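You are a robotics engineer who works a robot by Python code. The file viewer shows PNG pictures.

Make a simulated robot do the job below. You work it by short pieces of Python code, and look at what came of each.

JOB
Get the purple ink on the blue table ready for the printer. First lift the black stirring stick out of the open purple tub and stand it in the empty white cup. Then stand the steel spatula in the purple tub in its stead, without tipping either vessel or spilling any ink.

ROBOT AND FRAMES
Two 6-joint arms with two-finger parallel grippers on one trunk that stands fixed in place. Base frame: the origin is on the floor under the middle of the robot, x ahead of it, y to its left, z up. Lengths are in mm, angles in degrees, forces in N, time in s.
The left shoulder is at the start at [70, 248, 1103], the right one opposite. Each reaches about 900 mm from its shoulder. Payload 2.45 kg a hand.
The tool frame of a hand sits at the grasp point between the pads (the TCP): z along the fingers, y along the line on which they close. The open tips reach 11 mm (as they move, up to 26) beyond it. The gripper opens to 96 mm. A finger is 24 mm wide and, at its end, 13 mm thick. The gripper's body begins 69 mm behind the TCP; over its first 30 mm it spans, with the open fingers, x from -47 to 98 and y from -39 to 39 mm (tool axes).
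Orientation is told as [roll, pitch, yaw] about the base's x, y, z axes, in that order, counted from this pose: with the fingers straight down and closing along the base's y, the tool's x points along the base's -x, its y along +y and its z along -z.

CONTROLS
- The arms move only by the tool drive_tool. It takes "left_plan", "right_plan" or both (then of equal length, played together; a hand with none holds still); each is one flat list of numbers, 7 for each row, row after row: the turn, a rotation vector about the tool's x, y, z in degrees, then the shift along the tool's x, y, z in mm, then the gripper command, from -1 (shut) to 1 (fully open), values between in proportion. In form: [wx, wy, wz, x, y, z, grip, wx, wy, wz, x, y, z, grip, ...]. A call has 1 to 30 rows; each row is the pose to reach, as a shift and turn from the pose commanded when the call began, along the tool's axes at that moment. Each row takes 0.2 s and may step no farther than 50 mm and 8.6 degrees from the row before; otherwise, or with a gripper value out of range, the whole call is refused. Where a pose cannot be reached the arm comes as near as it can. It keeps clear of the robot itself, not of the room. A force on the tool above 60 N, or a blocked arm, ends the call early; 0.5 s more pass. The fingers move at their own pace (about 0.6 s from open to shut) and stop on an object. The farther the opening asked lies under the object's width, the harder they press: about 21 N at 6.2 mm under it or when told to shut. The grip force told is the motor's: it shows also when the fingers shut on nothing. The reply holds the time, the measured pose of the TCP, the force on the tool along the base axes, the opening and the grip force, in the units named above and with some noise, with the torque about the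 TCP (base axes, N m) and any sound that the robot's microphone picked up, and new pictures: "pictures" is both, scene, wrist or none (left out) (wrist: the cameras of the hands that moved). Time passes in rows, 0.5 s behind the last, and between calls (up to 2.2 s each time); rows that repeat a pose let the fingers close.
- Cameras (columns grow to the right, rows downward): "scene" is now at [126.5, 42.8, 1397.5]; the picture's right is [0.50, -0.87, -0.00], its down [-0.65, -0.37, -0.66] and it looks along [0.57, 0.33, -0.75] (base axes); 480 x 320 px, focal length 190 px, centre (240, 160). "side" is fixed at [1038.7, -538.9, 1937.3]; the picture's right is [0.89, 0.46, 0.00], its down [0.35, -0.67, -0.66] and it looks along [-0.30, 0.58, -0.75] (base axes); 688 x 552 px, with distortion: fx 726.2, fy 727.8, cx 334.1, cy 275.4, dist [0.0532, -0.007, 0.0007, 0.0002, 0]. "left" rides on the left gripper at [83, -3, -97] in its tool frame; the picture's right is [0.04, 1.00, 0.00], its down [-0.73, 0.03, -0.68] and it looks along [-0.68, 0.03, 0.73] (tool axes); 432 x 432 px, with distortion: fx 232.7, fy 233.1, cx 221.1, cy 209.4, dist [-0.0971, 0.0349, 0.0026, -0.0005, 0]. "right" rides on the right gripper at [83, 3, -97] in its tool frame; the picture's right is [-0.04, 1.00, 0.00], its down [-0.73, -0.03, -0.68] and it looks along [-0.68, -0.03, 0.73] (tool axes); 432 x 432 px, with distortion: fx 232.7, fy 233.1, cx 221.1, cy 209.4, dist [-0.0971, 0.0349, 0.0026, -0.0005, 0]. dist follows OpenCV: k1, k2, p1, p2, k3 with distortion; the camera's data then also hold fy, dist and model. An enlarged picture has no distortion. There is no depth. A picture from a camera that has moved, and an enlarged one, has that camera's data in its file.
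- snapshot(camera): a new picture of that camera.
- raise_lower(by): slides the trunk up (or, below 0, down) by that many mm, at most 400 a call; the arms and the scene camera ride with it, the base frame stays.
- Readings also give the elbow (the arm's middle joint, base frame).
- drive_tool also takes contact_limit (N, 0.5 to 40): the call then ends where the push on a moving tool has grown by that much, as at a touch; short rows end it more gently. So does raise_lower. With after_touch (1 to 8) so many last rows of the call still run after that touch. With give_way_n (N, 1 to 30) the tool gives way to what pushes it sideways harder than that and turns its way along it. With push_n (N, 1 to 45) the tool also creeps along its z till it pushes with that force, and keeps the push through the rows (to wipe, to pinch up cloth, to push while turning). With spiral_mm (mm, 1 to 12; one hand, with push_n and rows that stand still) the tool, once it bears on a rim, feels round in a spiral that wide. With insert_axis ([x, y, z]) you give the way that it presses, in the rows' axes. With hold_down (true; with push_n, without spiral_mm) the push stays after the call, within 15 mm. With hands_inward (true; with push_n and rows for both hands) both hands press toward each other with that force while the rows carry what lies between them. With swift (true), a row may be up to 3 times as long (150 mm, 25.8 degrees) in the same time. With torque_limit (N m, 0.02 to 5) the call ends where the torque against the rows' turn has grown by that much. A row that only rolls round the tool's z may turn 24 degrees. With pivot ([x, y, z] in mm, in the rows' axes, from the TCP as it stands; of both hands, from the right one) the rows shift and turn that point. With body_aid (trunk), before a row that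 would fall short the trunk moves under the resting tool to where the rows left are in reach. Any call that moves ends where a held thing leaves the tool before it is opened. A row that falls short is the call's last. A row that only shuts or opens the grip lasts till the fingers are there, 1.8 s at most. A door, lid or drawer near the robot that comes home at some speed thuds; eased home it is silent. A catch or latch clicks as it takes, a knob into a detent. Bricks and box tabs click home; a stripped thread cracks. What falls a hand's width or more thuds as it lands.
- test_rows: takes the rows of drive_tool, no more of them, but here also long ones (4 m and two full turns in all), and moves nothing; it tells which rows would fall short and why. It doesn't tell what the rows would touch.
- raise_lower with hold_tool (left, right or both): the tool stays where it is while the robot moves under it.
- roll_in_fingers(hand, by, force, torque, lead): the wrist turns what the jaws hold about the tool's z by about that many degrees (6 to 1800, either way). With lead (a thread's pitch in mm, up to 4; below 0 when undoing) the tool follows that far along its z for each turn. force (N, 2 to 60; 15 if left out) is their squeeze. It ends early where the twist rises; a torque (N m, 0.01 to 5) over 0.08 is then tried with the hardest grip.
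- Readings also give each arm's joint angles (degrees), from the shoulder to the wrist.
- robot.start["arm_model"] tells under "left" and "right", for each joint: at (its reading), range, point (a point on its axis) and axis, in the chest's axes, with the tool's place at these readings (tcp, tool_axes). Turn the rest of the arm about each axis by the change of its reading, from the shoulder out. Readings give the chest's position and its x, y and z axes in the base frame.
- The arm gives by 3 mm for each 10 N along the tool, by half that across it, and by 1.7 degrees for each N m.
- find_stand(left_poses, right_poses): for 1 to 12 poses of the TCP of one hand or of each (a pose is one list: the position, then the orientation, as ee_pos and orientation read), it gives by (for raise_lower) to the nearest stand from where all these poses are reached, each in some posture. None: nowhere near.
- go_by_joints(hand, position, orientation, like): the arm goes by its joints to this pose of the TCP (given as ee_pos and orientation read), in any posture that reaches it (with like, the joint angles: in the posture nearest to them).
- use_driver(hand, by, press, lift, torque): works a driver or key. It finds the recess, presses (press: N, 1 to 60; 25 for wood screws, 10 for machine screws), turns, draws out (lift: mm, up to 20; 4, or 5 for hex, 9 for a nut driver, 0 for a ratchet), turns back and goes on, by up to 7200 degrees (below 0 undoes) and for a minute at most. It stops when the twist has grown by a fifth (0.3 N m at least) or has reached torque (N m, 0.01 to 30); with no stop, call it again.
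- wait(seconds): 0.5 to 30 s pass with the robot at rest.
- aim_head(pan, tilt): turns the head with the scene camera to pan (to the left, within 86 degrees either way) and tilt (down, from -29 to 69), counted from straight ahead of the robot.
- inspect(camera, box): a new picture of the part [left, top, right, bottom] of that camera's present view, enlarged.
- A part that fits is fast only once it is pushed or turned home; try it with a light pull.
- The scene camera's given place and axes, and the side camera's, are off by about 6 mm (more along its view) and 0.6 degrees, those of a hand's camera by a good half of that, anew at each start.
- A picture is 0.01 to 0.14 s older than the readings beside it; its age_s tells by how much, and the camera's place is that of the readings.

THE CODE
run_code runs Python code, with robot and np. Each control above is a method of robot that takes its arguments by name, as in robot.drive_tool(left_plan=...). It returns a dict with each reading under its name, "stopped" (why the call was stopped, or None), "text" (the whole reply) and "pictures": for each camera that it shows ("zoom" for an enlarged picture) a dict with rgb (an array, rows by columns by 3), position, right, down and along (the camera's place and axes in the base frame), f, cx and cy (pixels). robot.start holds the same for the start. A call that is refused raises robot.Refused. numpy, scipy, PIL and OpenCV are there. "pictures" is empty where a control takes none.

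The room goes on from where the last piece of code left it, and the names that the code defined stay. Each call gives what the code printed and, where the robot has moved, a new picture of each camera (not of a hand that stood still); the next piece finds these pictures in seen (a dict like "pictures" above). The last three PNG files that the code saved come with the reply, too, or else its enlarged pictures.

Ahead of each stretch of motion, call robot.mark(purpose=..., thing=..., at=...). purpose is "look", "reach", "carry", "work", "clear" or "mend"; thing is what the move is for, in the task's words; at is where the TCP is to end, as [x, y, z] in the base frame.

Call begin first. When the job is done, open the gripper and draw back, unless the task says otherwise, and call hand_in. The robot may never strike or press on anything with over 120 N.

Request:
begin()

```text
The code runs in /workdir/runs/start0.
time_s: 0.0
left_ee_pos: [430.2, 488.0, 1000.7]
left_orientation: [0.0, 0.0, -0.1]
left_ft_force: [0.4, -0.1, -0.6]
left_wrist_torque: [-0.03, 0.01, -0.02]
left_width: 95.8
left_grip_force: 0.0
left_joint angles: [169.8, 54.9, 0.0, 111.3, -60.2, -68.1, 18.6]
left_elbow: [139.7, 554.1, 1310.1]
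right_ee_pos: [680.1, -248.0, 1010.9]
right_orientation: [-0.1, 0.1, 0.0]
right_ft_force: [0.3, -0.4, -1.2]
right_wrist_torque: [0.02, 0.01, 0.02]
right_width: 96.1
right_grip_force: 0.1
right_joint angles: [129.7, 0.1, 0.0, 64.0, -0.1, -65.6, 0.0]
right_elbow: [379.8, -249.9, 1319.0]
trunk travel left (down, up): [-587.0, 253.0]
chest position: [4.5, 2.3, 1103.0]
chest axes: [[1.0, 0.0, -0.0037], [0.0, 1.0, -0.0014], [0.0037, 0.0014, 1.0]]
head pan, tilt: [29.8, 48.7]
at 0 s; pictures: scene, right, left, side
```

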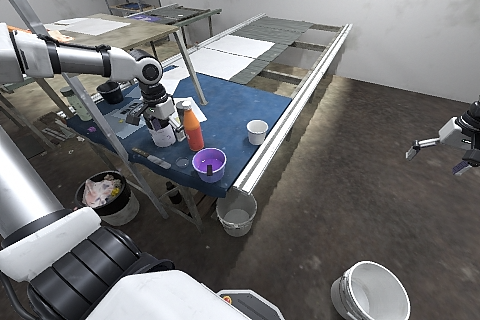

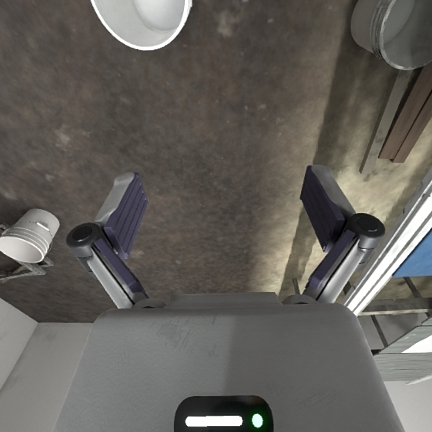

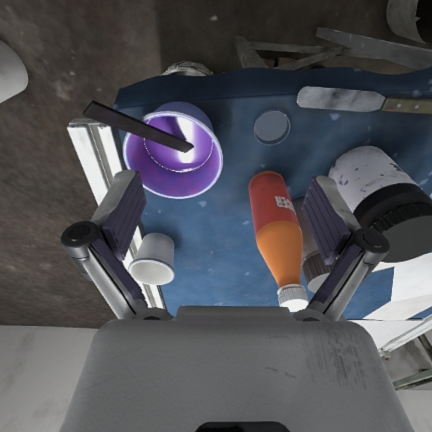

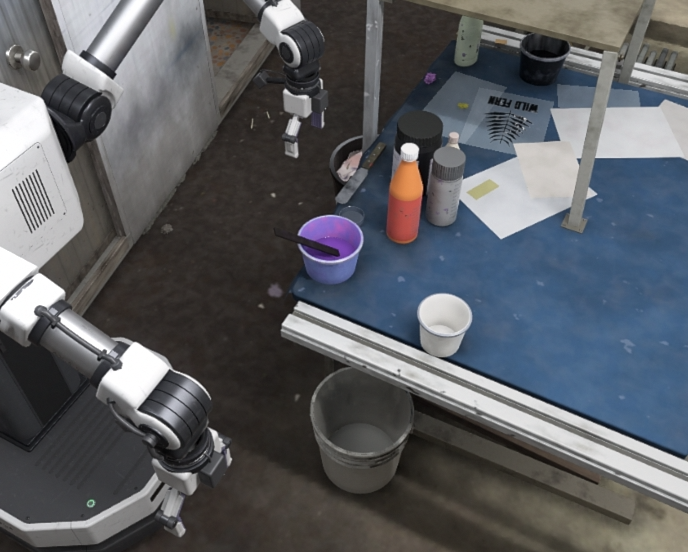

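```python
from PIL import Image
import cv2
print(robot.start.keys())
for k,v in robot.start['pictures'].items():
    print(k,{a:b for a,b in v.items() if a!='rgb'})
print(robot.start['arm_model'])
Z={}
def insp(name,cam,box):
    r=robot.inspect(camera=cam,box=box)
    p=r['pictures']['zoom']
    Z[name]=p
    Image.fromarray(p['rgb']).save(name+'.png')
    print(name,p['rgb'].shape,{a:b for a,b in p.items() if a!='rgb'})
    return p
insp('s_tub','side',[260,190,380,300])
insp('s_spat','side',[310,120,420,230])
insp('l_tub','left',[70,70,240,240])
```

```text
dict_keys(['stopped', 'text', 'time_s', 'left_ee_pos', 'left_orientation', 'left_ft_force', 'left_wrist_torque', 'left_width', 'left_grip_force', 'left_joint angles', 'left_elbow', 'right_ee_pos', 'right_orientation', 'right_ft_force', 'right_wrist_torque', 'right_width', 'right_grip_force', 'right_joint angles', 'right_elbow', 'trunk travel left (down, up)', 'chest position', 'chest axes', 'head pan, tilt', 'pictures', 'arm_model'])
scene {'position': array([ 126.5,   42.8, 1397.5]), 'right': array([ 4.969e-01, -8.678e-01, -6.000e-04]), 'down': array([-0.6539, -0.374 , -0.6577]), 'along': array([ 0.5705,  0.3272, -0.7533]), 'f': 189.9, 'cx': 240.0, 'cy': 160.0, 'age_s': 0.037}
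right {'position': array([ 595.2, -244.3, 1107.7]), 'right': array([ 0.0405,  0.9992, -0.0017]), 'down': array([ 0.7349, -0.0287,  0.6775]), 'along': array([ 0.677 , -0.0286, -0.7355]), 'f': 232.7, 'cx': 221.1, 'cy': 209.4, 'fy': 233.1, 'dist': array([-0.0971,  0.0349,  0.0026, -0.0005,  0.    ]), 'model': 'radial', 'age_s': 0.019}
left {'position': array([ 348.8,  485.2, 1096.8]), 'right': array([-3.950e-02,  9.992e-01, -9.000e-04]), 'down': array([0.7331, 0.0296, 0.6795]), 'along': array([ 0.679 ,  0.0262, -0.7337]), 'f': 232.7, 'cx': 221.1, 'cy': 209.4, 'fy': 233.1, 'dist': array([-0.0971,  0.0349,  0.0026, -0.0005,  0.    ]), 'model': 'radial', 'age_s': 0.034}
side {'position': array([1038.7, -538.9, 1937.3]), 'right': array([0.8868, 0.4622, 0.    ]), 'down': array([ 0.3477, -0.6671, -0.6588]), 'along': array([-0.3045,  0.5842, -0.7523]), 'f': 726.2, 'cx': 334.1, 'cy': 275.4, 'fy': 727.8, 'dist': array([ 0.0532, -0.007 ,  0.0007,  0.0002,  0.    ]), 'model': 'radial', 'age_s': 0.045}
{'left': {'at': [169.8, 54.87, 0.0, 111.26, -60.16, -68.1, 18.63], 'range': [[-66.0, 170.0], [-23.0, 147.0], [0.0, 0.0], [2.0, 144.0], [-164.0, 164.0], [-115.0, 115.0], [-172.0, 172.0]], 'point': [[65.9, 174.4, 0.7], [65.9, 246.7, 0.8], [77.2, 338.8, 64.9], [134.0, 553.7, 208.8], [235.7, 547.9, 186.7], [422.3, 485.2, 108.9], [422.7, 485.3, 53.9]], 'axis': [[0.0, -1.0, -0.0014], [-0.9848, -0.0002, 0.1735], [0.0, 0.0, 0.0], [-0.1419, 0.5765, -0.8047], [-0.8816, 0.2961, 0.3676], [-0.3199, -0.9474, -0.0041], [-0.0067, -0.0021, 1.0]], 'slides': [False, False, False, False, False, False, False], 'tcp': [423.7, 485.6, -97.7], 'tool_axes': [[-1.0, 0.0005, -0.0067], [0.0004, 1.0, 0.0021], [0.0067, 0.0021, -1.0]]}, 'right': {'at': [129.72, 0.05, 0.0, 64.01, -0.06, -65.55, 0.04], 'range': [[-66.0,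 170.0], [-23.0, 147.0], [0.0, 0.0], [2.0, 144.0], [-164.0, 164.0], [-115.0, 115.0], [-172.0, 172.0]], 'point': [[65.9, -177.5, 0.2], [65.9, -249.8, 0.1], [152.4, -250.0, 72.5], [374.0, -250.4, 217.6], [477.6, -250.5, 205.2], [670.8, -250.4, 118.9], [671.1, -250.4, 63.9]], 'axis': [[0.0, -1.0, -0.0014], [0.6418, 0.0011, -0.7669], [0.0, 0.0, 0.0], [0.0007, 1.0, 0.002], [0.913, 0.0002, -0.408], [-0.0002, -1.0, -0.001], [0.0064, 0.001, -1.0]], 'slides': [False, False, False, False, False, False, False], 'tcp': [672.1, -250.2, -87.7], 'tool_axes': [[-1.0, 0.001, -0.0064], [0.001, 1.0, 0.001], [0.0064, 0.001, -1.0]]}}
s_tub (548, 688, 3) {'position': array([1038.7, -538.9, 1937.3]), 'right': array([0.8868, 0.4622, 0.    ]), 'down': array([ 0.3477, -0.6671, -0.6588]), 'along': array([-0.3045,  0.5842, -0.7523]), 'f': 3624.8, 'cx': 414.1, 'cy': 425.1, 'age_s': 0.045}
s_spat (548, 688, 3) {'position': array([1038.7, -538.9, 1937.3]), 'right': array([0.8868, 0.4622, 0.    ]), 'down': array([ 0.3477, -0.6671, -0.6588]), 'along': array([-0.3045,  0.5842, -0.7523]), 'f': 3632.9, 'cx': 189.4, 'cy': 774.1, 'age_s': 0.045}
l_tub (432, 432, 3) {'position': array([ 348.8,  485.2, 1096.8]), 'right': array([-3.950e-02,  9.992e-01, -9.000e-04]), 'down': array([0.7331, 0.0296, 0.6795]), 'along': array([ 0.679 ,  0.0262, -0.7337]), 'f': 556.9, 'cx': 384.8, 'cy': 356.3, 'age_s': 0.034}
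at 0 s; pictures: s_tub.png, s_spat.png, l_tub.png
```

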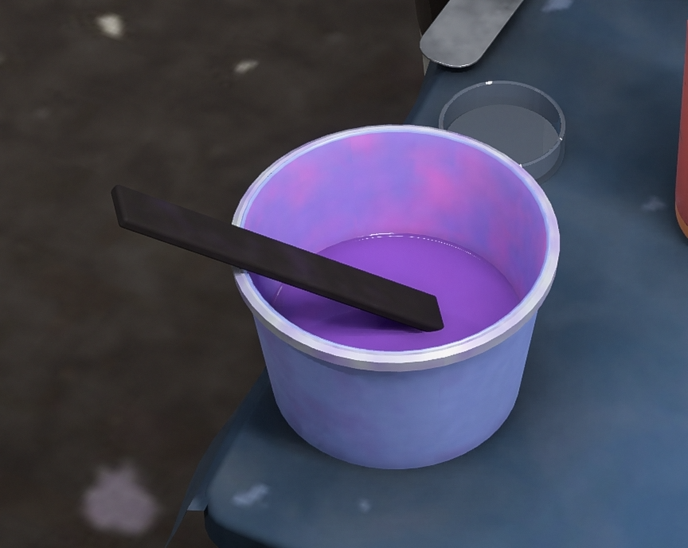

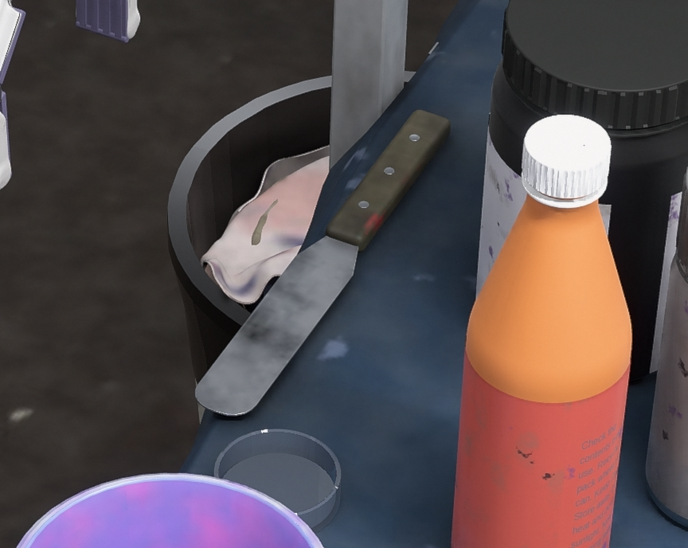

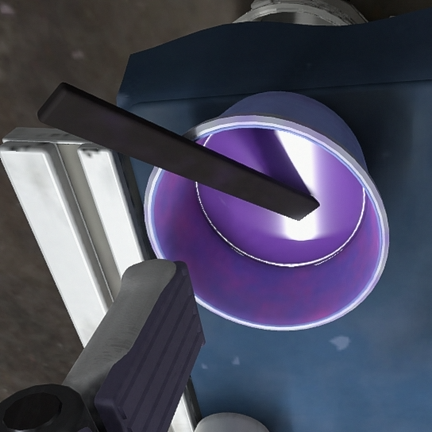

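```python
insp('h_tub','scene',[180,135,240,195])
insp('h_spat','scene',[120,125,200,185])
insp('l_spat','left',[282,30,432,180])
```

```text
h_tub (320, 480, 3) {'position': array([ 126.5,   42.8, 1397.5]), 'right': array([ 4.969e-01, -8.678e-01, -6.000e-04]), 'down': array([-0.6539, -0.374 , -0.6577]), 'along': array([ 0.5705,  0.3272, -0.7533]), 'f': 1012.7, 'cx': 400.0, 'cy': 133.3, 'age_s': 0.037}
h_spat (320, 480, 3) {'position': array([ 126.5,   42.8, 1397.5]), 'right': array([ 4.969e-01, -8.678e-01, -6.000e-04]), 'down': array([-0.6539, -0.374 , -0.6577]), 'along': array([ 0.5705,  0.3272, -0.7533]), 'f': 1012.7, 'cx': 666.7, 'cy': 186.7, 'age_s': 0.037}
l_spat (432, 432, 3) {'position': array([ 348.8,  485.2, 1096.8]), 'right': array([-3.950e-02,  9.992e-01, -9.000e-04]), 'down': array([0.7331, 0.0296, 0.6795]), 'along': array([ 0.679 ,  0.0262, -0.7337]), 'f': 607.2, 'cx': -160.5, 'cy': 507.4, 'age_s': 0.034}
at 0 s; pictures: h_tub.png, h_spat.png, l_spat.png
```

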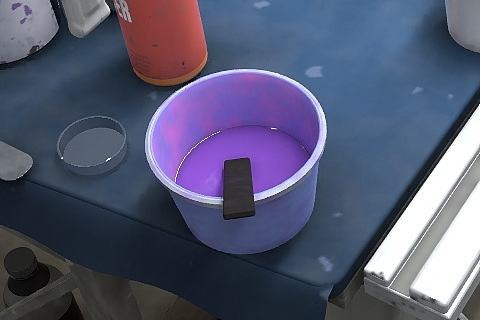

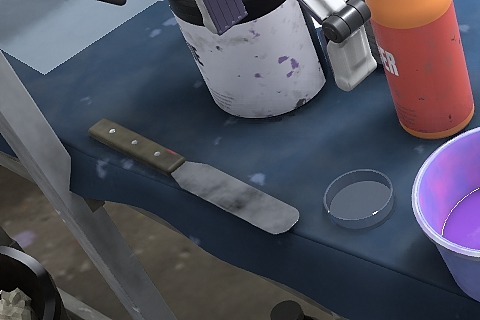

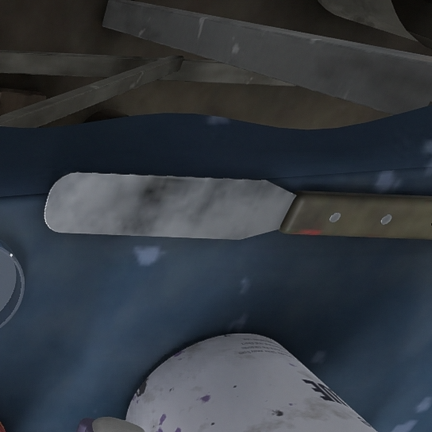

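```python
insp('h_cup','scene',[230,105,290,155])
insp('s_cup','side',[390,270,500,380])
insp('l_cup','left',[110,215,195,300])
```

```text
h_cup (320, 480, 3) {'position': array([ 126.5,   42.8, 1397.5]), 'right': array([ 4.969e-01, -8.678e-01, -6.000e-04]), 'down': array([-0.6539, -0.374 , -0.6577]), 'along': array([ 0.5705,  0.3272, -0.7533]), 'f': 1215.2, 'cx': 112.0, 'cy': 352.0, 'age_s': 0.037}
s_cup (548, 688, 3) {'position': array([1038.7, -538.9, 1937.3]), 'right': array([0.8868, 0.4622, 0.    ]), 'down': array([ 0.3477, -0.6671, -0.6588]), 'along': array([-0.3045,  0.5842, -0.7523]), 'f': 3630.2, 'cx': -209.0, 'cy': 26.7, 'age_s': 0.045}
l_cup (432, 432, 3) {'position': array([ 348.8,  485.2, 1096.8]), 'right': array([-3.950e-02,  9.992e-01, -9.000e-04]), 'down': array([0.7331, 0.0296, 0.6795]), 'along': array([ 0.679 ,  0.0262, -0.7337]), 'f': 1136.5, 'cx': 559.3, 'cy': -25.0, 'age_s': 0.034}
at 0 s; pictures: h_cup.png, s_cup.png, l_cup.png
```

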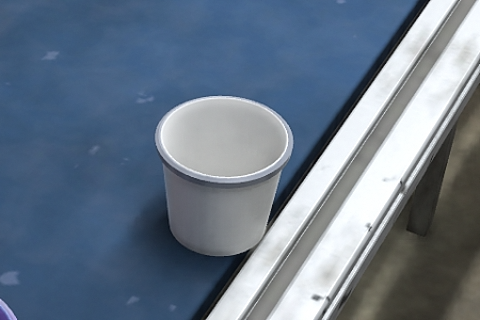

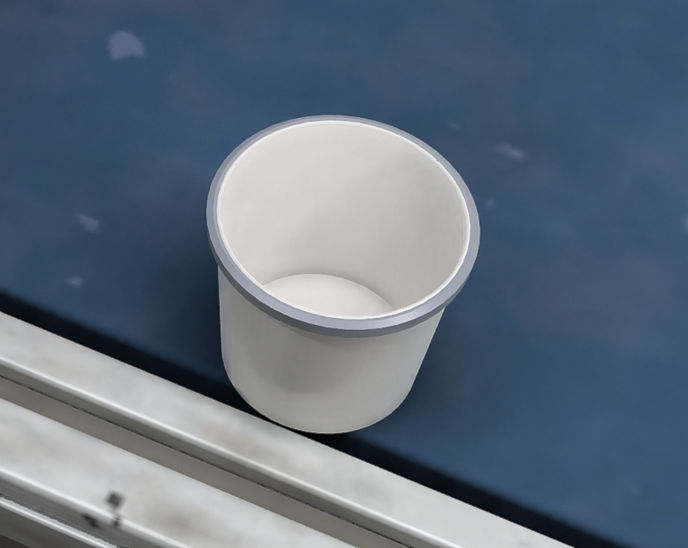

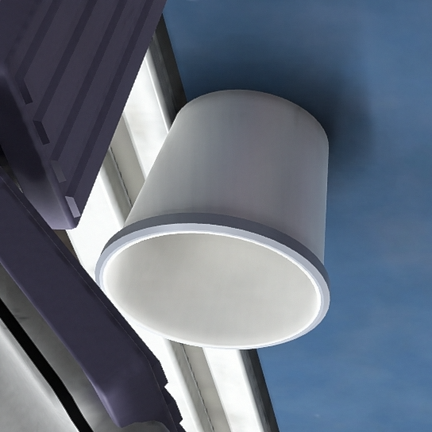

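```python
from scipy.optimize import least_squares
from scipy.spatial.transform import Rotation as Rot
np.set_printoptions(precision=1,suppress=True)
def ray(p,u,v):
    if 'dist' in p:
        K=np.array([[p['f'],0,p['cx']],[0,p['fy'],p['cy']],[0,0,1]])
        x,y=cv2.undistortPoints(np.array([[[u,v]]],float),K,np.array(p['dist']))[0,0]
    else:
        x=(u-p['cx'])/p['f'];y=(v-p['cy'])/p['f']
    d=x*p['right']+y*p['down']+p['along']
    return np.array(p['position']),d/np.linalg.norm(d)
def proj(p,X):
    X=np.atleast_2d(X)-p['position']
    x=X@p['right']/(X@p['along']);y=X@p['down']/(X@p['along'])
    if 'dist' in p:
        k1,k2,p1,p2,k3=p['dist'];r2=x*x+y*y
        s=1+k1*r2+k2*r2*r2+k3*r2**3
        xd=x*s+2*p1*x*y+p2*(r2+2*x*x);yd=y*s+p1*(r2+2*y*y)+2*p2*x*y
        return np.c_[xd*p['f']+p['cx'],yd*p['fy']+p['cy']]
    return np.c_[x*p['f']+p['cx'],y*p['f']+p['cy']]
def tri(obs):
    A=np.zeros((3,3));b=np.zeros(3);rs=[]
    for n,u,v in obs:
        o,d=ray(Z[n] if isinstance(n,str) else n,u,v);M=np.eye(3)-np.outer(d,d);A+=M;b+=M@o;rs.append((o,M))
    X=np.linalg.solve(A,b)
    return X,np.array([np.linalg.norm(M@(X-o)) for o,M in rs])
def onz(n,u,v,z):
    o,d=ray(Z[n] if isinstance(n,str) else n,u,v);return o+d*(z-o[2])/d[2]
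print('rivet1',tri([('s_spat',363.5,204.5),('h_spat',157,153.5),('l_spat',335,217)]))
print('rivet2',tri([('s_spat',389,171),('h_spat',134.5,142),('l_spat',386.5,219.5)]))
print('rivet3',tri([('s_spat',414.5,138),('h_spat',112,131)]))
print('spot',tri([('s_spat',333,349),('h_spat',257,180),('l_spat',148,255)]))
print('spot2',tri([('h_tub',314,72),('l_tub',341,343)]))
print('stick top A(+y)',tri([('s_tub',116,186),('h_tub',224,214),('l_tub',62,83)]))
print('stick top B',tri([('s_tub',125,222),('h_tub',254,211),('l_tub',39,115)]))
print('stick ink A',tri([('s_tub',436,296),('h_tub',224,160),('l_tub',320,205)]))
print('stick ink B',tri([('s_tub',444,326),('h_tub',250,158),('l_tub',298,221)]))
def fitcircle(obs,x0):
    def res(q):
        r=[]
        for n,pts in obs.items():
            for u,v in pts:
                X=onz(n,u,v,q[2]);r.append(np.hypot(X[0]-q[0],X[1]-q[1])-q[3])
        return r
    s=least_squares(res,x0);return s.x,np.array(s.fun)
tubobs={'s_tub':[(400,124),(560,240),(232,228),(300,150),(500,150),(395,364),(480,343),(300,338)],'h_tub':[(245,69),(327,130),(145,143),(200,203),(290,186),(180,90),(300,85)],'l_tub':[(145,205),(389,235),(280,331),(260,117),(350,305),(200,305)]}
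print('tub',fitcircle(tubobs,[450,400,850,60]))
cupobs={'s_cup':[(330,115),(480,232),(206,210),(355,331),(250,140),(430,150)],'h_cup':[(220,96),(293,140),(155,135),(228,183)],'l_cup':[(95,275),(330,295),(235,349),(200,222)]}
print('cup',fitcircle(cupobs,[700,400,850,45]))
```

```text
rivet1 (array([450. , 777.6, 721.1]), array([10.7, 12. ,  3.7]))
rivet2 (array([450.1, 808.3, 720.6]), array([10.6, 12.3,  3.9]))
rivet3 (array([448. , 842. , 716.7]), array([11.4, 11.4]))
spot (array([478.5, 682.8, 710.5]), array([10.4, 12.3,  4.7]))
spot2 (array([686.3, 457.1, 705.4]), array([7., 7.]))
stick top A(+y) (array([425.7, 355.5, 851.1]), array([7.9, 8.5, 1.9]))
stick top B (array([439.1, 340.3, 849.7]), array([7.8, 8.8, 2.4]))
stick ink A (array([529.9, 448.6, 746.1]), array([ 8.4, 10.1,  3.5]))
stick ink B (array([542.3, 432.1, 746.9]), array([ 9.3, 11.2,  3.5]))
tub (array([520. , 422.2, 804.7,  71.3]), array([  8.4,   8.2,  -6.1,   0.4,  11.3,  -4.9,  -1.9, -10.7, -13.1,
         5.7,  -4.2,  10. ,  11.2, -15.4,  -5.7,  -1.9,   0.8,   7.1,
        -6.2,   1.5,   5.3]))
cup (array([818. , 342.5, 806. ,  54.5]), array([  5.4,   5.8,  -6.3,  -5.1,  -1.1,   6.8, -18. ,   2.6,  -2.2,
        13.1,  -0.6,  -0.5,   7.8,  -7.8]))
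at 0 s; pictures: none, as the robot has not moved
```

```python
insp('s_lh','side',[250,70,360,170])
insp('s_rh','side',[140,440,250,550])
insp('h_rh','scene',[390,110,480,190])
```

```text
s_lh (548, 688, 3) {'position': array([1038.7, -538.9, 1937.3]), 'right': array([0.9, 0.5, 0. ]), 'down': array([ 0.3, -0.7, -0.7]), 'along': array([-0.3,  0.6, -0.8]), 'f': 4011.4, 'cx': 504.4, 'cy': 1127.9, 'age_s': 0.045}
s_rh (548, 688, 3) {'position': array([1038.7, -538.9, 1937.3]), 'right': array([0.9, 0.5, 0. ]), 'down': array([ 0.3, -0.7, -0.7]), 'along': array([-0.3,  0.6, -0.8]), 'f': 3665.6, 'cx': 1041.1, 'cy': -823.6, 'age_s': 0.045}
h_rh (320, 480, 3) {'position': array([ 126.5,   42.8, 1397.5]), 'right': array([ 0.5, -0.9, -0. ]), 'down': array([-0.7, -0.4, -0.7]), 'along': array([ 0.6,  0.3, -0.8]), 'f': 759.5, 'cx': -480.0, 'cy': 200.0, 'age_s': 0.037}
at 0 s; pictures: s_lh.png, s_rh.png, h_rh.png
```

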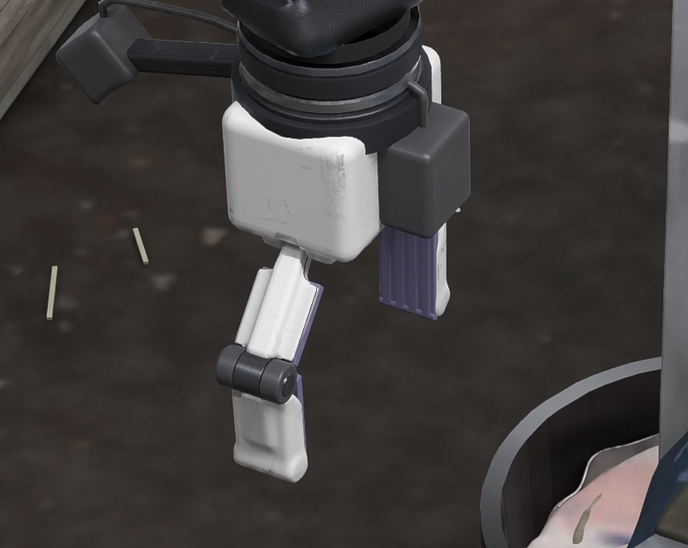

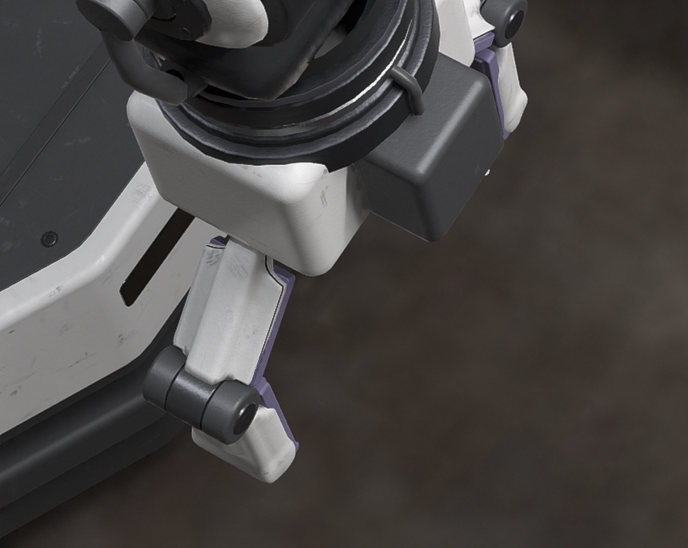

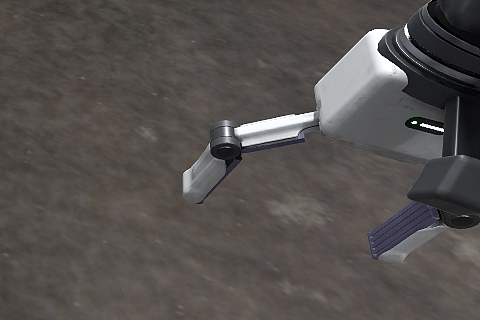

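```python
insp('s_tab','side',[280,100,560,370])
insp('h_tab','scene',[110,80,300,210])
insp('l_tab','left',[130,90,370,330])
```

```text
s_tab (548, 688, 3) {'position': array([1038.7, -538.9, 1937.3]), 'right': array([0.9, 0.5, 0. ]), 'down': array([ 0.3, -0.7, -0.7]), 'along': array([-0.3,  0.6, -0.8]), 'f': 1480.0, 'cx': 170.1, 'cy': 355.6, 'age_s': 0.045}
h_tab (320, 480, 3) {'position': array([ 126.5,   42.8, 1397.5]), 'right': array([ 0.5, -0.9, -0. ]), 'down': array([-0.7, -0.4, -0.7]), 'along': array([ 0.6,  0.3, -0.8]), 'f': 467.4, 'cx': 326.2, 'cy': 196.9, 'age_s': 0.037}
l_tab (432, 432, 3) {'position': array([ 348.8,  485.2, 1096.8]), 'right': array([-0.,  1., -0.]), 'down': array([0.7, 0. , 0.7]), 'along': array([ 0.7,  0. , -0.7]), 'f': 396.8, 'cx': 162.0, 'cy': 216.4, 'age_s': 0.034}
at 0 s; pictures: s_tab.png, h_tab.png, l_tab.png
```

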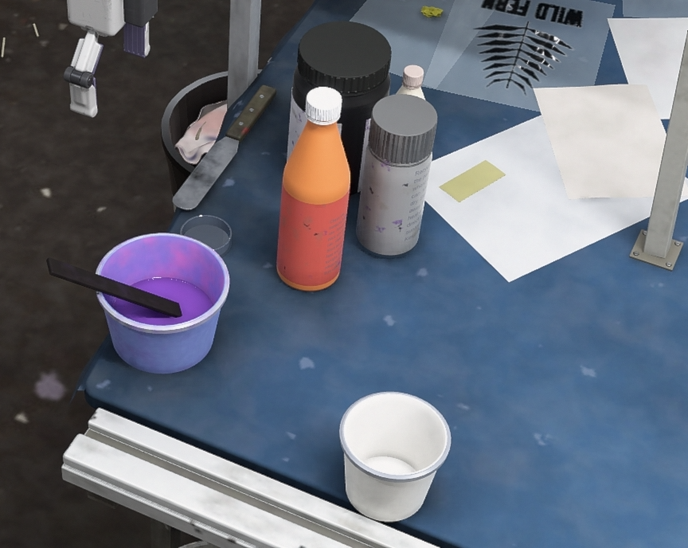

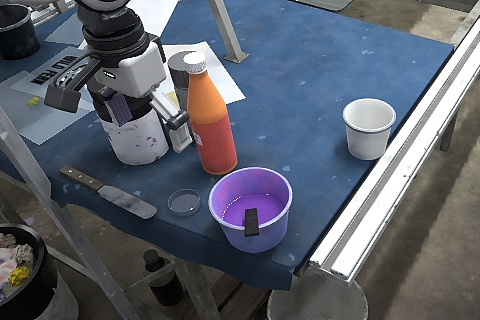

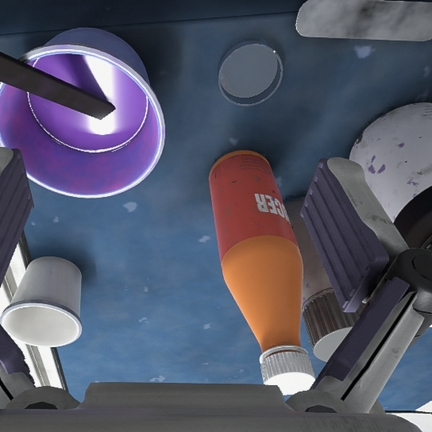

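```python
Z0={k:dict(v) for k,v in Z.items()}
def corr(p,q):
    R=Rot.from_rotvec(np.radians(q[3:6])).as_matrix()
    p=dict(p);p['position']=p['position']+q[:3]
    for k in('right','down','along'):p[k]=R@p[k]
    return p
pts={
'riv1':[('s_spat',363.5,204.5),('h_spat',157,153.5),('l_spat',335,217)],
'riv2':[('s_spat',389,171),('h_spat',134.5,142),('l_spat',386.5,219.5)],
'riv3':[('s_spat',414.5,138),('h_spat',112,131)],
'T1':[('s_spat',333,349),('h_spat',257,180),('l_spat',148,255)],
'T2':[('s_tab',307,363),('h_tub',314,72),('l_tub',341,343),('h_cup',8,278),('s_cup',127,45)],
'T3':[('s_tab',390,320),('h_tub',261,4),('l_tab',204,239)],
'T4':[('s_tab',509,281),('h_tab',245,97)],
'T5':[('s_tub',250,495),('h_tub',325,264)],
'sA':[('s_tub',116,186),('h_tub',224,214),('l_tub',62,83)],
'sB':[('s_tub',125,222),('h_tub',254,211),('l_tub',39,115)],
'iA':[('s_tub',436,296),('h_tub',224,160),('l_tub',319,205)],
'iB':[('s_tub',444,326),('h_tub',250,158),('l_tub',298,221)],
'cap':[('s_spat',567,141),('h_tab',195,58),('l_tab',291,384)],
}
known=[('s_lh',408,312,[430.2,535.9,989.7]),('h_rh',372.5,247,[680.1,-296,999.9]),('s_rh',505,141,[691,-200,1000]),('s_rh',298,446,[691,-296,1000])]
names=list(pts)
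X0=np.array([tri(pts[n])[0] for n in names])
def unpack(x):
    return {'s':x[0:6],'h':x[6:12],'l':x[12:18]},x[18],x[19:23],x[23:27],x[27:].reshape(-1,3)
def res(x):
    C,zt,tub,cup,X=unpack(x);r=[]
    P={k:corr(v,C[k[0]]) for k,v in Z0.items()}
    for c,s in(('s',1),('h',1),('l',.55)):
        r+=list(C[c][:3]/(4*s))+list(C[c][3:]/(.4*s))
    for n,Xi in zip(names,X):
        for k,u,v in pts[n]:
            r+=list((proj(P[k],Xi)[0]-[u,v])/(3 if n=='cap' else 1.5))
        if n[0]=='T':r.append((Xi[2]-zt)/.5)
    for k,u,v,Xi in known:
        sc=P[k]['f']/np.linalg.norm(Xi-P[k]['position'])
        r+=list((proj(P[k],np.array(Xi))[0]-[u,v])/(2*sc))
    for obs,q in((tubobs,tub),(cupobs,cup)):
        for k,pp in obs.items():
            for u,v in pp:
                Xi=onz(P[k],u,v,q[2]);r.append((np.hypot(Xi[0]-q[0],Xi[1]-q[1])-q[3])/1.2)
    return np.array(r)
s=least_squares(res,np.r_[np.zeros(18),710,520,422,805,71,818,342,806,54,X0.ravel()],loss='soft_l1')
C,zt,tub,cup,X=unpack(s.x)
np.set_printoptions(precision=2)
print(C,zt,tub,cup)
for n,Xi in zip(names,X):print(n,Xi)
print(s.fun)
for k in Z0:Z[k]=corr(Z0[k],C[k[0]])
PT=dict(zip(names,X))
```

```text
{'s': array([-0.36,  0.24,  0.76, -0.26, -0.05,  0.19]), 'h': array([ 0.39,  0.03,  6.49,  0.47, -0.21, -0.19]), 'l': array([-0.6 , -1.26, -0.21, -0.04,  0.16, -0.  ])} 718.357468847878 [523.42 421.02 805.38  71.12] [820.48 341.08 806.92  53.53]
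riv1 [449.49 769.19 730.76]
riv2 [449.56 799.11 730.78]
riv3 [449.67 829.49 730.44]
T1 [478.14 677.16 718.38]
T2 [681.29 457.26 718.33]
T3 [736.92 557.17 718.35]
T4 [834.91 676.62 718.39]
T5 [499.72 328.67 718.33]
sA [425.99 354.1  852.96]
sB [439.58 338.94 851.55]
iA [530.16 446.27 749.51]
iB [542.31 430.71 750.27]
cap [623.32 586.13 969.63]
[-0.09  0.06  0.19 -0.65 -0.14  0.48  0.1   0.01  1.62  1.16 -0.53 -0.48
 -0.27 -0.57 -0.1  -0.18  0.71 -0.01 -0.09  0.09 -0.12  0.11  0.07  0.19
 -0.02  0.01 -0.18  0.1  -0.04  0.11 -0.01  0.03 -0.04 -0.05  0.17  0.05
  0.23 -0.71 -0.06 -0.71  0.04  0.    0.02 -0.09 -0.3   0.24 -0.18  0.42
 -0.06 -0.13 -0.05 -0.05 -0.31  0.23  0.08  0.    0.44  0.34 -0.01  0.14
  0.13 -0.26  0.48  0.06  0.14 -0.31  0.46  0.38 -0.05 -0.14 -0.18 -0.17
  1.29  0.04  0.61  0.27 -0.15 -0.09  0.66 -0.14  0.14 -0.04 -0.22  0.73
  0.29  0.3   0.03  0.01  0.32 -1.05 -0.55 -0.34 -0.08  0.03  0.04 -0.54
 -0.05 -0.15  0.02 -0.34 -0.11  0.1  -0.3  -0.48  0.25  0.13 -0.08  0.48
  0.02  0.3  -1.11  0.62  0.83 -0.87 -0.91  0.17  0.41  0.26  1.29  0.07
 -1.07 -0.7  -0.62  0.63  0.96 -0.69 -2.38  0.77  0.43 -0.13  0.45  0.09
 -0.47 -0.96  0.25  0.01 -0.02 -0.41 -0.23  0.23  0.19  0.33]
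at 0 s; pictures: none, as the robot has not moved
```

```python
np.set_printoptions(precision=1)
def insp(name,cam,box,save=True):
    r=robot.inspect(camera=cam,box=box)
    p=corr(r['pictures']['zoom'],C[{'side':'s','scene':'h','left':'l'}[cam]])
    Z[name]=p
    if save:Image.fromarray(p['rgb']).save(name+'.png')
    return p
print('handle top corners',[onz('s_spat',*q,730) for q in[(416,109),(450,120),(327,228),(360,239)]])
print('blade',[onz('s_spat',*q,720) for q in[(196,392),(250,411),(215,412),(299,254),(354,272)]])
print('blade l',[onz('l_spat',*q,720) for q in[(44,208),(70,172),(60,232),(268,180),(243,239)]])
print('blade tri',tri([('s_spat',299,254),('h_spat',179,187),('l_spat',268,180)]),tri([('s_spat',354,272),('h_spat',208,164),('l_spat',243,239)]))
def overlay(n,curves,out,sc=1):
    im=cv2.resize(Z[n]['rgb'].copy(),None,fx=sc,fy=sc,interpolation=cv2.INTER_CUBIC)
    for c in curves:
        q=(proj(Z[n],c)+.5)*sc-.5
        for u,v in q:cv2.circle(im,(int(round(u)),int(round(v))),1,(255,255,0),-1)
    if out:Image.fromarray(im).save(out)
    return im
def circ(x,y,z,r,n=60):
    a=np.linspace(0,2*np.pi,n);return np.c_[x+r*np.cos(a),y+r*np.sin(a),np.full(n,z)]
overlay('s_tub',[circ(*tub),circ(tub[0],tub[1],zt,57),circ(tub[0],tub[1],750,58)],'o1.png',2)
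overlay('s_cup',[circ(*cup),circ(cup[0],cup[1],zt,40)],'o2.png',2)
insp('s_post','side',[330,0,688,270])
```

```text
handle top corners [array([440. , 851.7, 730. ]), array([459.6, 851.8, 730. ]), array([440.7, 745.1, 730. ]), array([459.2, 745.2, 730. ])]
blade [array([433.2, 616.6, 720. ]), array([462.7, 616.9, 720. ]), array([447.9, 608.4, 720. ]), array([432.1, 731.1, 720. ]), array([462.8, 731.7, 720. ])]
blade l [array([454.2, 606.2, 720. ]), array([435. , 615.7, 720. ]), array([467.1, 619.2, 720. ]), array([434.6, 728.1, 720. ]), array([466.7, 729.8, 720. ])]
blade tri (array([433.8, 726.7, 723.6]), array([0.6, 0.3, 0.7])) (array([465.6, 725.6, 725.2]), array([0.5, 1.4, 1. ]))
at 0 s; pictures: o1.png, o2.png, s_post.png
```

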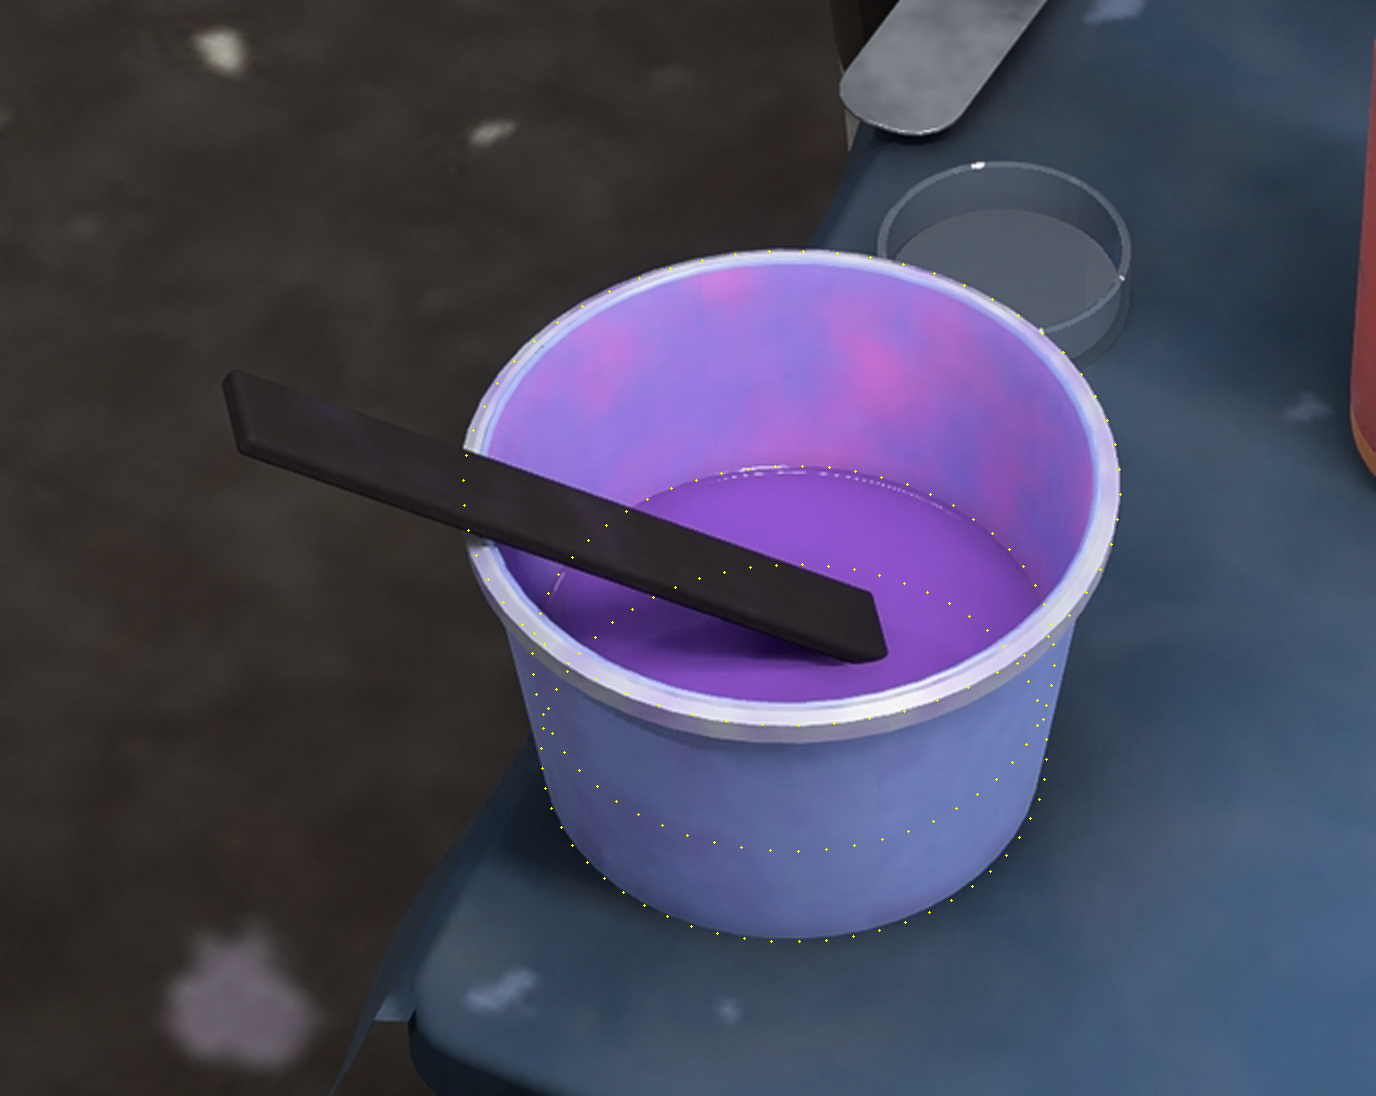

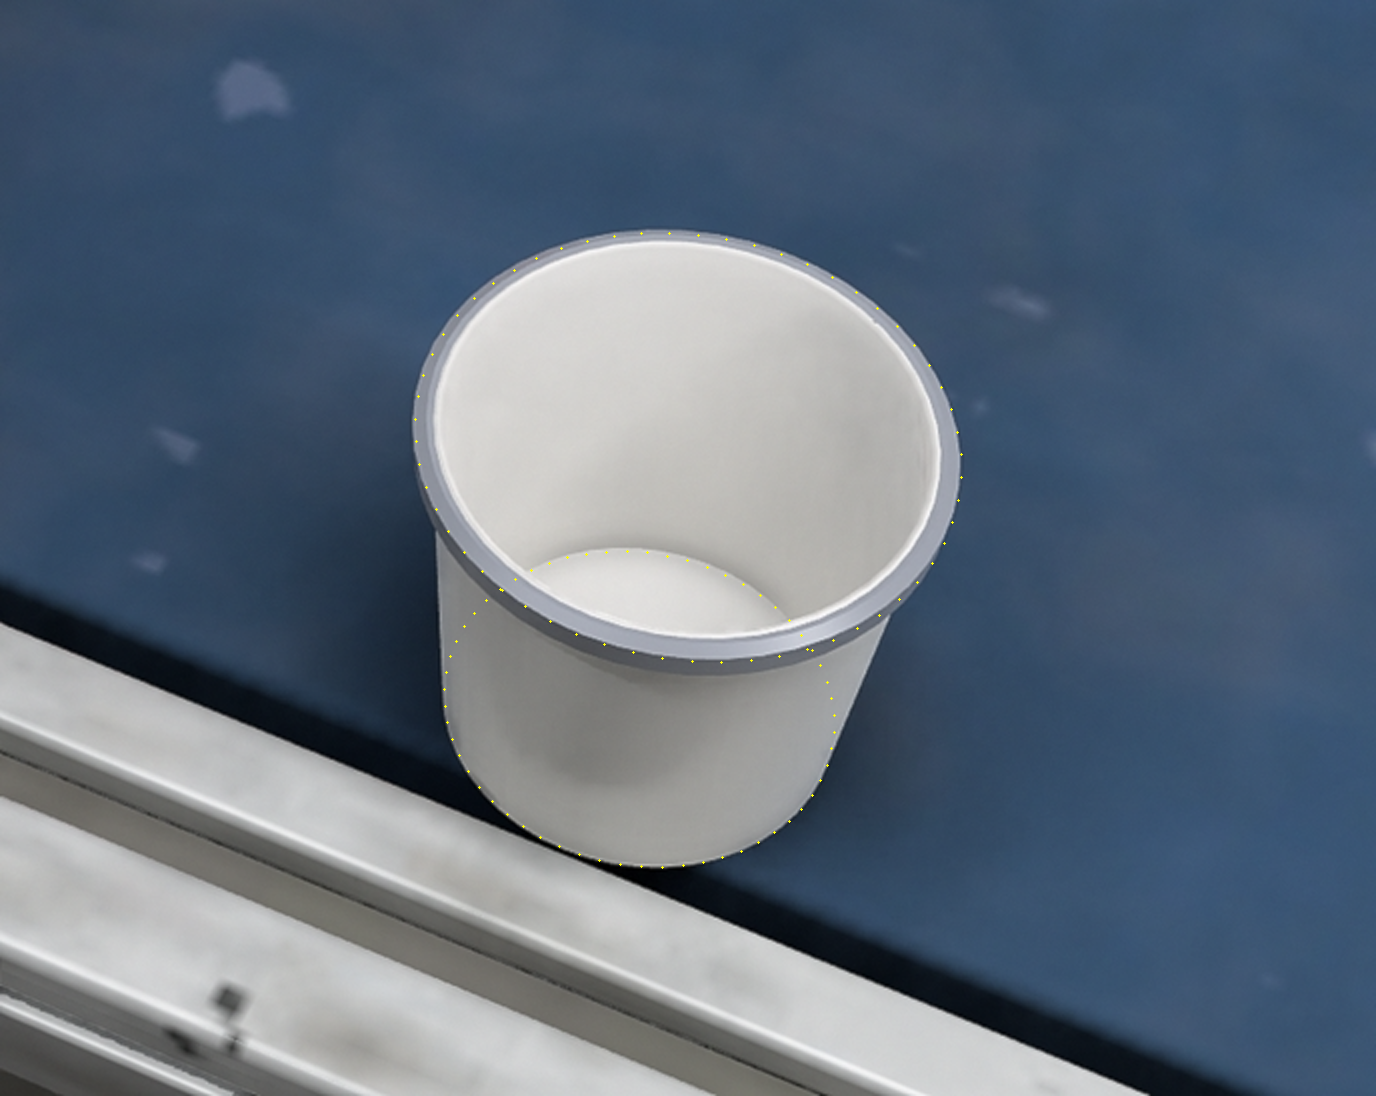

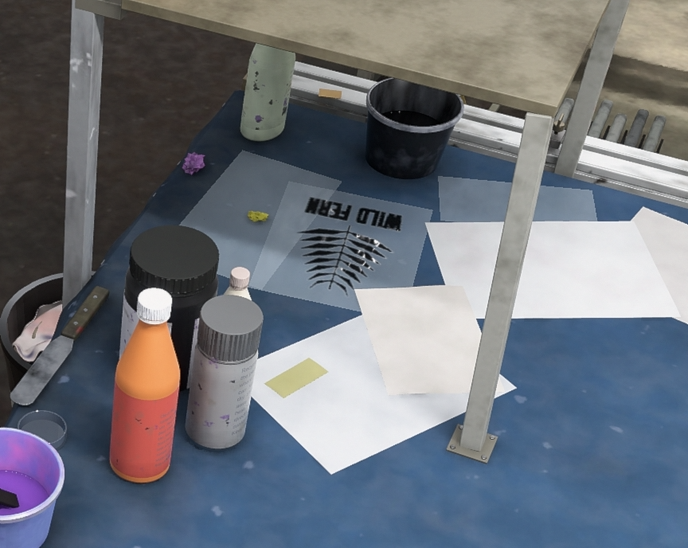

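```python
insp('h_post','scene',[0,0,240,160])
insp('h_post2','scene',[40,90,220,250])
insp('s_post2','side',[300,0,460,180])
```

```text
at 0 s; pictures: h_post.png, h_post2.png, s_post2.png
```

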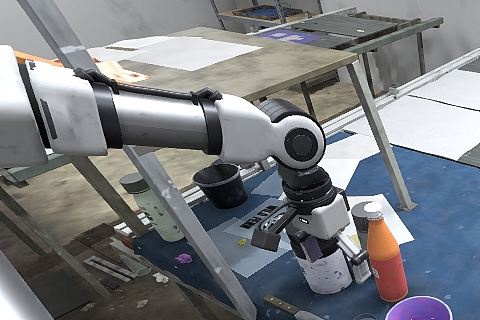

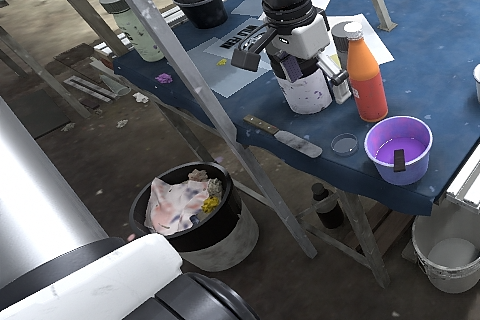

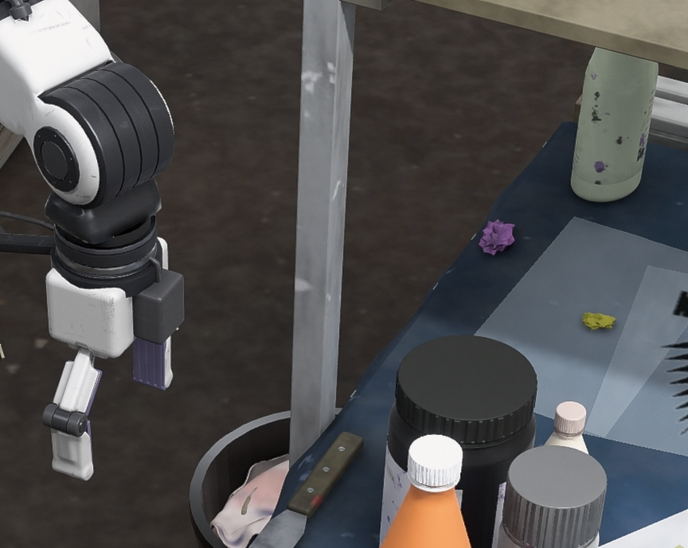

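```python
print('post foot',onz('h_post2',311,258,0),onz('h_post2',318,253,0))
def vline(obs):
    A=[];b=[]
    for n,u,v in obs:
        o,d=ray(Z[n],u,v);nn=np.array([-d[1],d[0]]);nn/=np.linalg.norm(nn);A.append(nn);b.append(nn@o[:2])
    x=np.linalg.lstsq(np.array(A),np.array(b),rcond=None)[0];return x,np.array(A)@x-b
print('post centre',vline([('s_post2',328,20),('s_post2',314,400),('h_post2',143,10),('h_post2',225,130),('h_post',45,10)]))
for z in(730,900,1100):print(z,[onz('s_post2',u,300,z) for u in(294,327,340)])
print('shelf leg foot',onz('s_post',473,445,zt))
print('shelf corner',tri([('s_post',556,105),('h_post',358,54)]))
zs=tri([('s_post',556,105),('h_post',358,54)])[0][2]
print('shelf edge',onz('s_post',150,2,zs),onz('h_post',240,95,zs))
print('jar lid',onz('h_spat',268,118,zt),onz('h_spat',325,85,zt),onz('h_spat',210,85,zt),onz('l_spat',245,334,zt),onz('l_spat',135,395,zt))
for z in(860,880,900):print(z,onz('s_post2',466,380,z),onz('s_post2',396,380,z))
print('bottle',onz('h_tub',170,86,zt),onz('s_tab',308,292,zt))
print('dish',tri([('s_spat',278,467),('h_spat',358,194),('l_tab',251,73)]))
print('table edge',onz('l_spat',0,195,zt),onz('l_spat',420,168,zt),onz('h_spat',400,275,zt),onz('s_spat',440,45,zt))
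a=(PT['sA']+PT['sB'])/2;b=(PT['iA']+PT['iB'])/2;d=(b-a)/np.linalg.norm(b-a)
print(a,b,d.round(3).tolist(),np.degrees(np.arcsin(d[2])),np.degrees(np.arctan2(d[1],d[0])),np.linalg.norm(PT['sA']-PT['sB']))
e=a+d*(725-a[2])/d[2];print(e,np.linalg.norm(e-a),np.linalg.norm(e[:2]-tub[:2]))
insp('l_st','left',[75,85,147,157])
insp('h_st','scene',[190,150,230,180])
insp('s_sp2','side',[350,135,400,180])
```

```text
post foot [389.  866.5   0. ] [417.7 857.3   0. ]
post centre (array([400.1, 875.7]), array([-1.1,  1.2, -1.6, -2.2,  3.8]))
730 [array([ 321.1, 1000.1,  730. ]), array([ 347.5, 1014. ,  730. ]), array([ 358. , 1019.4,  730. ])]
900 [array([422. , 783.6, 900. ]), array([444.8, 795.5, 900. ]), array([453.7, 800.2, 900. ])]
1100 [array([ 540.8,  528.8, 1100. ]), array([ 559.1,  538.4, 1100. ]), array([ 566.4,  542.2, 1100. ])]
shelf leg foot [971.6 802.  718.4]
shelf corner (array([ 936.7,  849.3, 1144.1]), array([2.5, 2.5]))
shelf edge [ 484.9  853.6 1144.1] [ 605.9  853.3 1144.1]
jar lid [541.6 725.8 718.4] [604.  709.9 718.4] [547.9 810.2 718.4] [527.4 762.3 718.4] [577.2 706.2 718.4]
860 [562.7 803.  860. ] [514.5 777.8 860. ]
880 [571.5 778.1 880. ] [524.2 753.4 880. ]
900 [580.3 753.2 900. ] [533.9 728.9 900. ]
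bottle [598.5 565.5 718.4] [638.6 554.6 718.4]
dish (array([498.8, 572.5, 734.9]), array([1.7, 1.6, 2. ]))
table edge [448.8 579.6 718.4] [425.6 810.8 718.4] [456.9 493.  718.4] [422.4 920.2 718.4]
[432.8 346.5 852.3] [536.2 438.5 749.9] [0.601, 0.534, -0.595] -36.4853303540175 41.63775805210187 20.405869886635394
[561.4 460.8 725. ] 214.0123017828342 55.02158181562973
at 0 s; pictures: l_st.png, h_st.png, s_sp2.png
```

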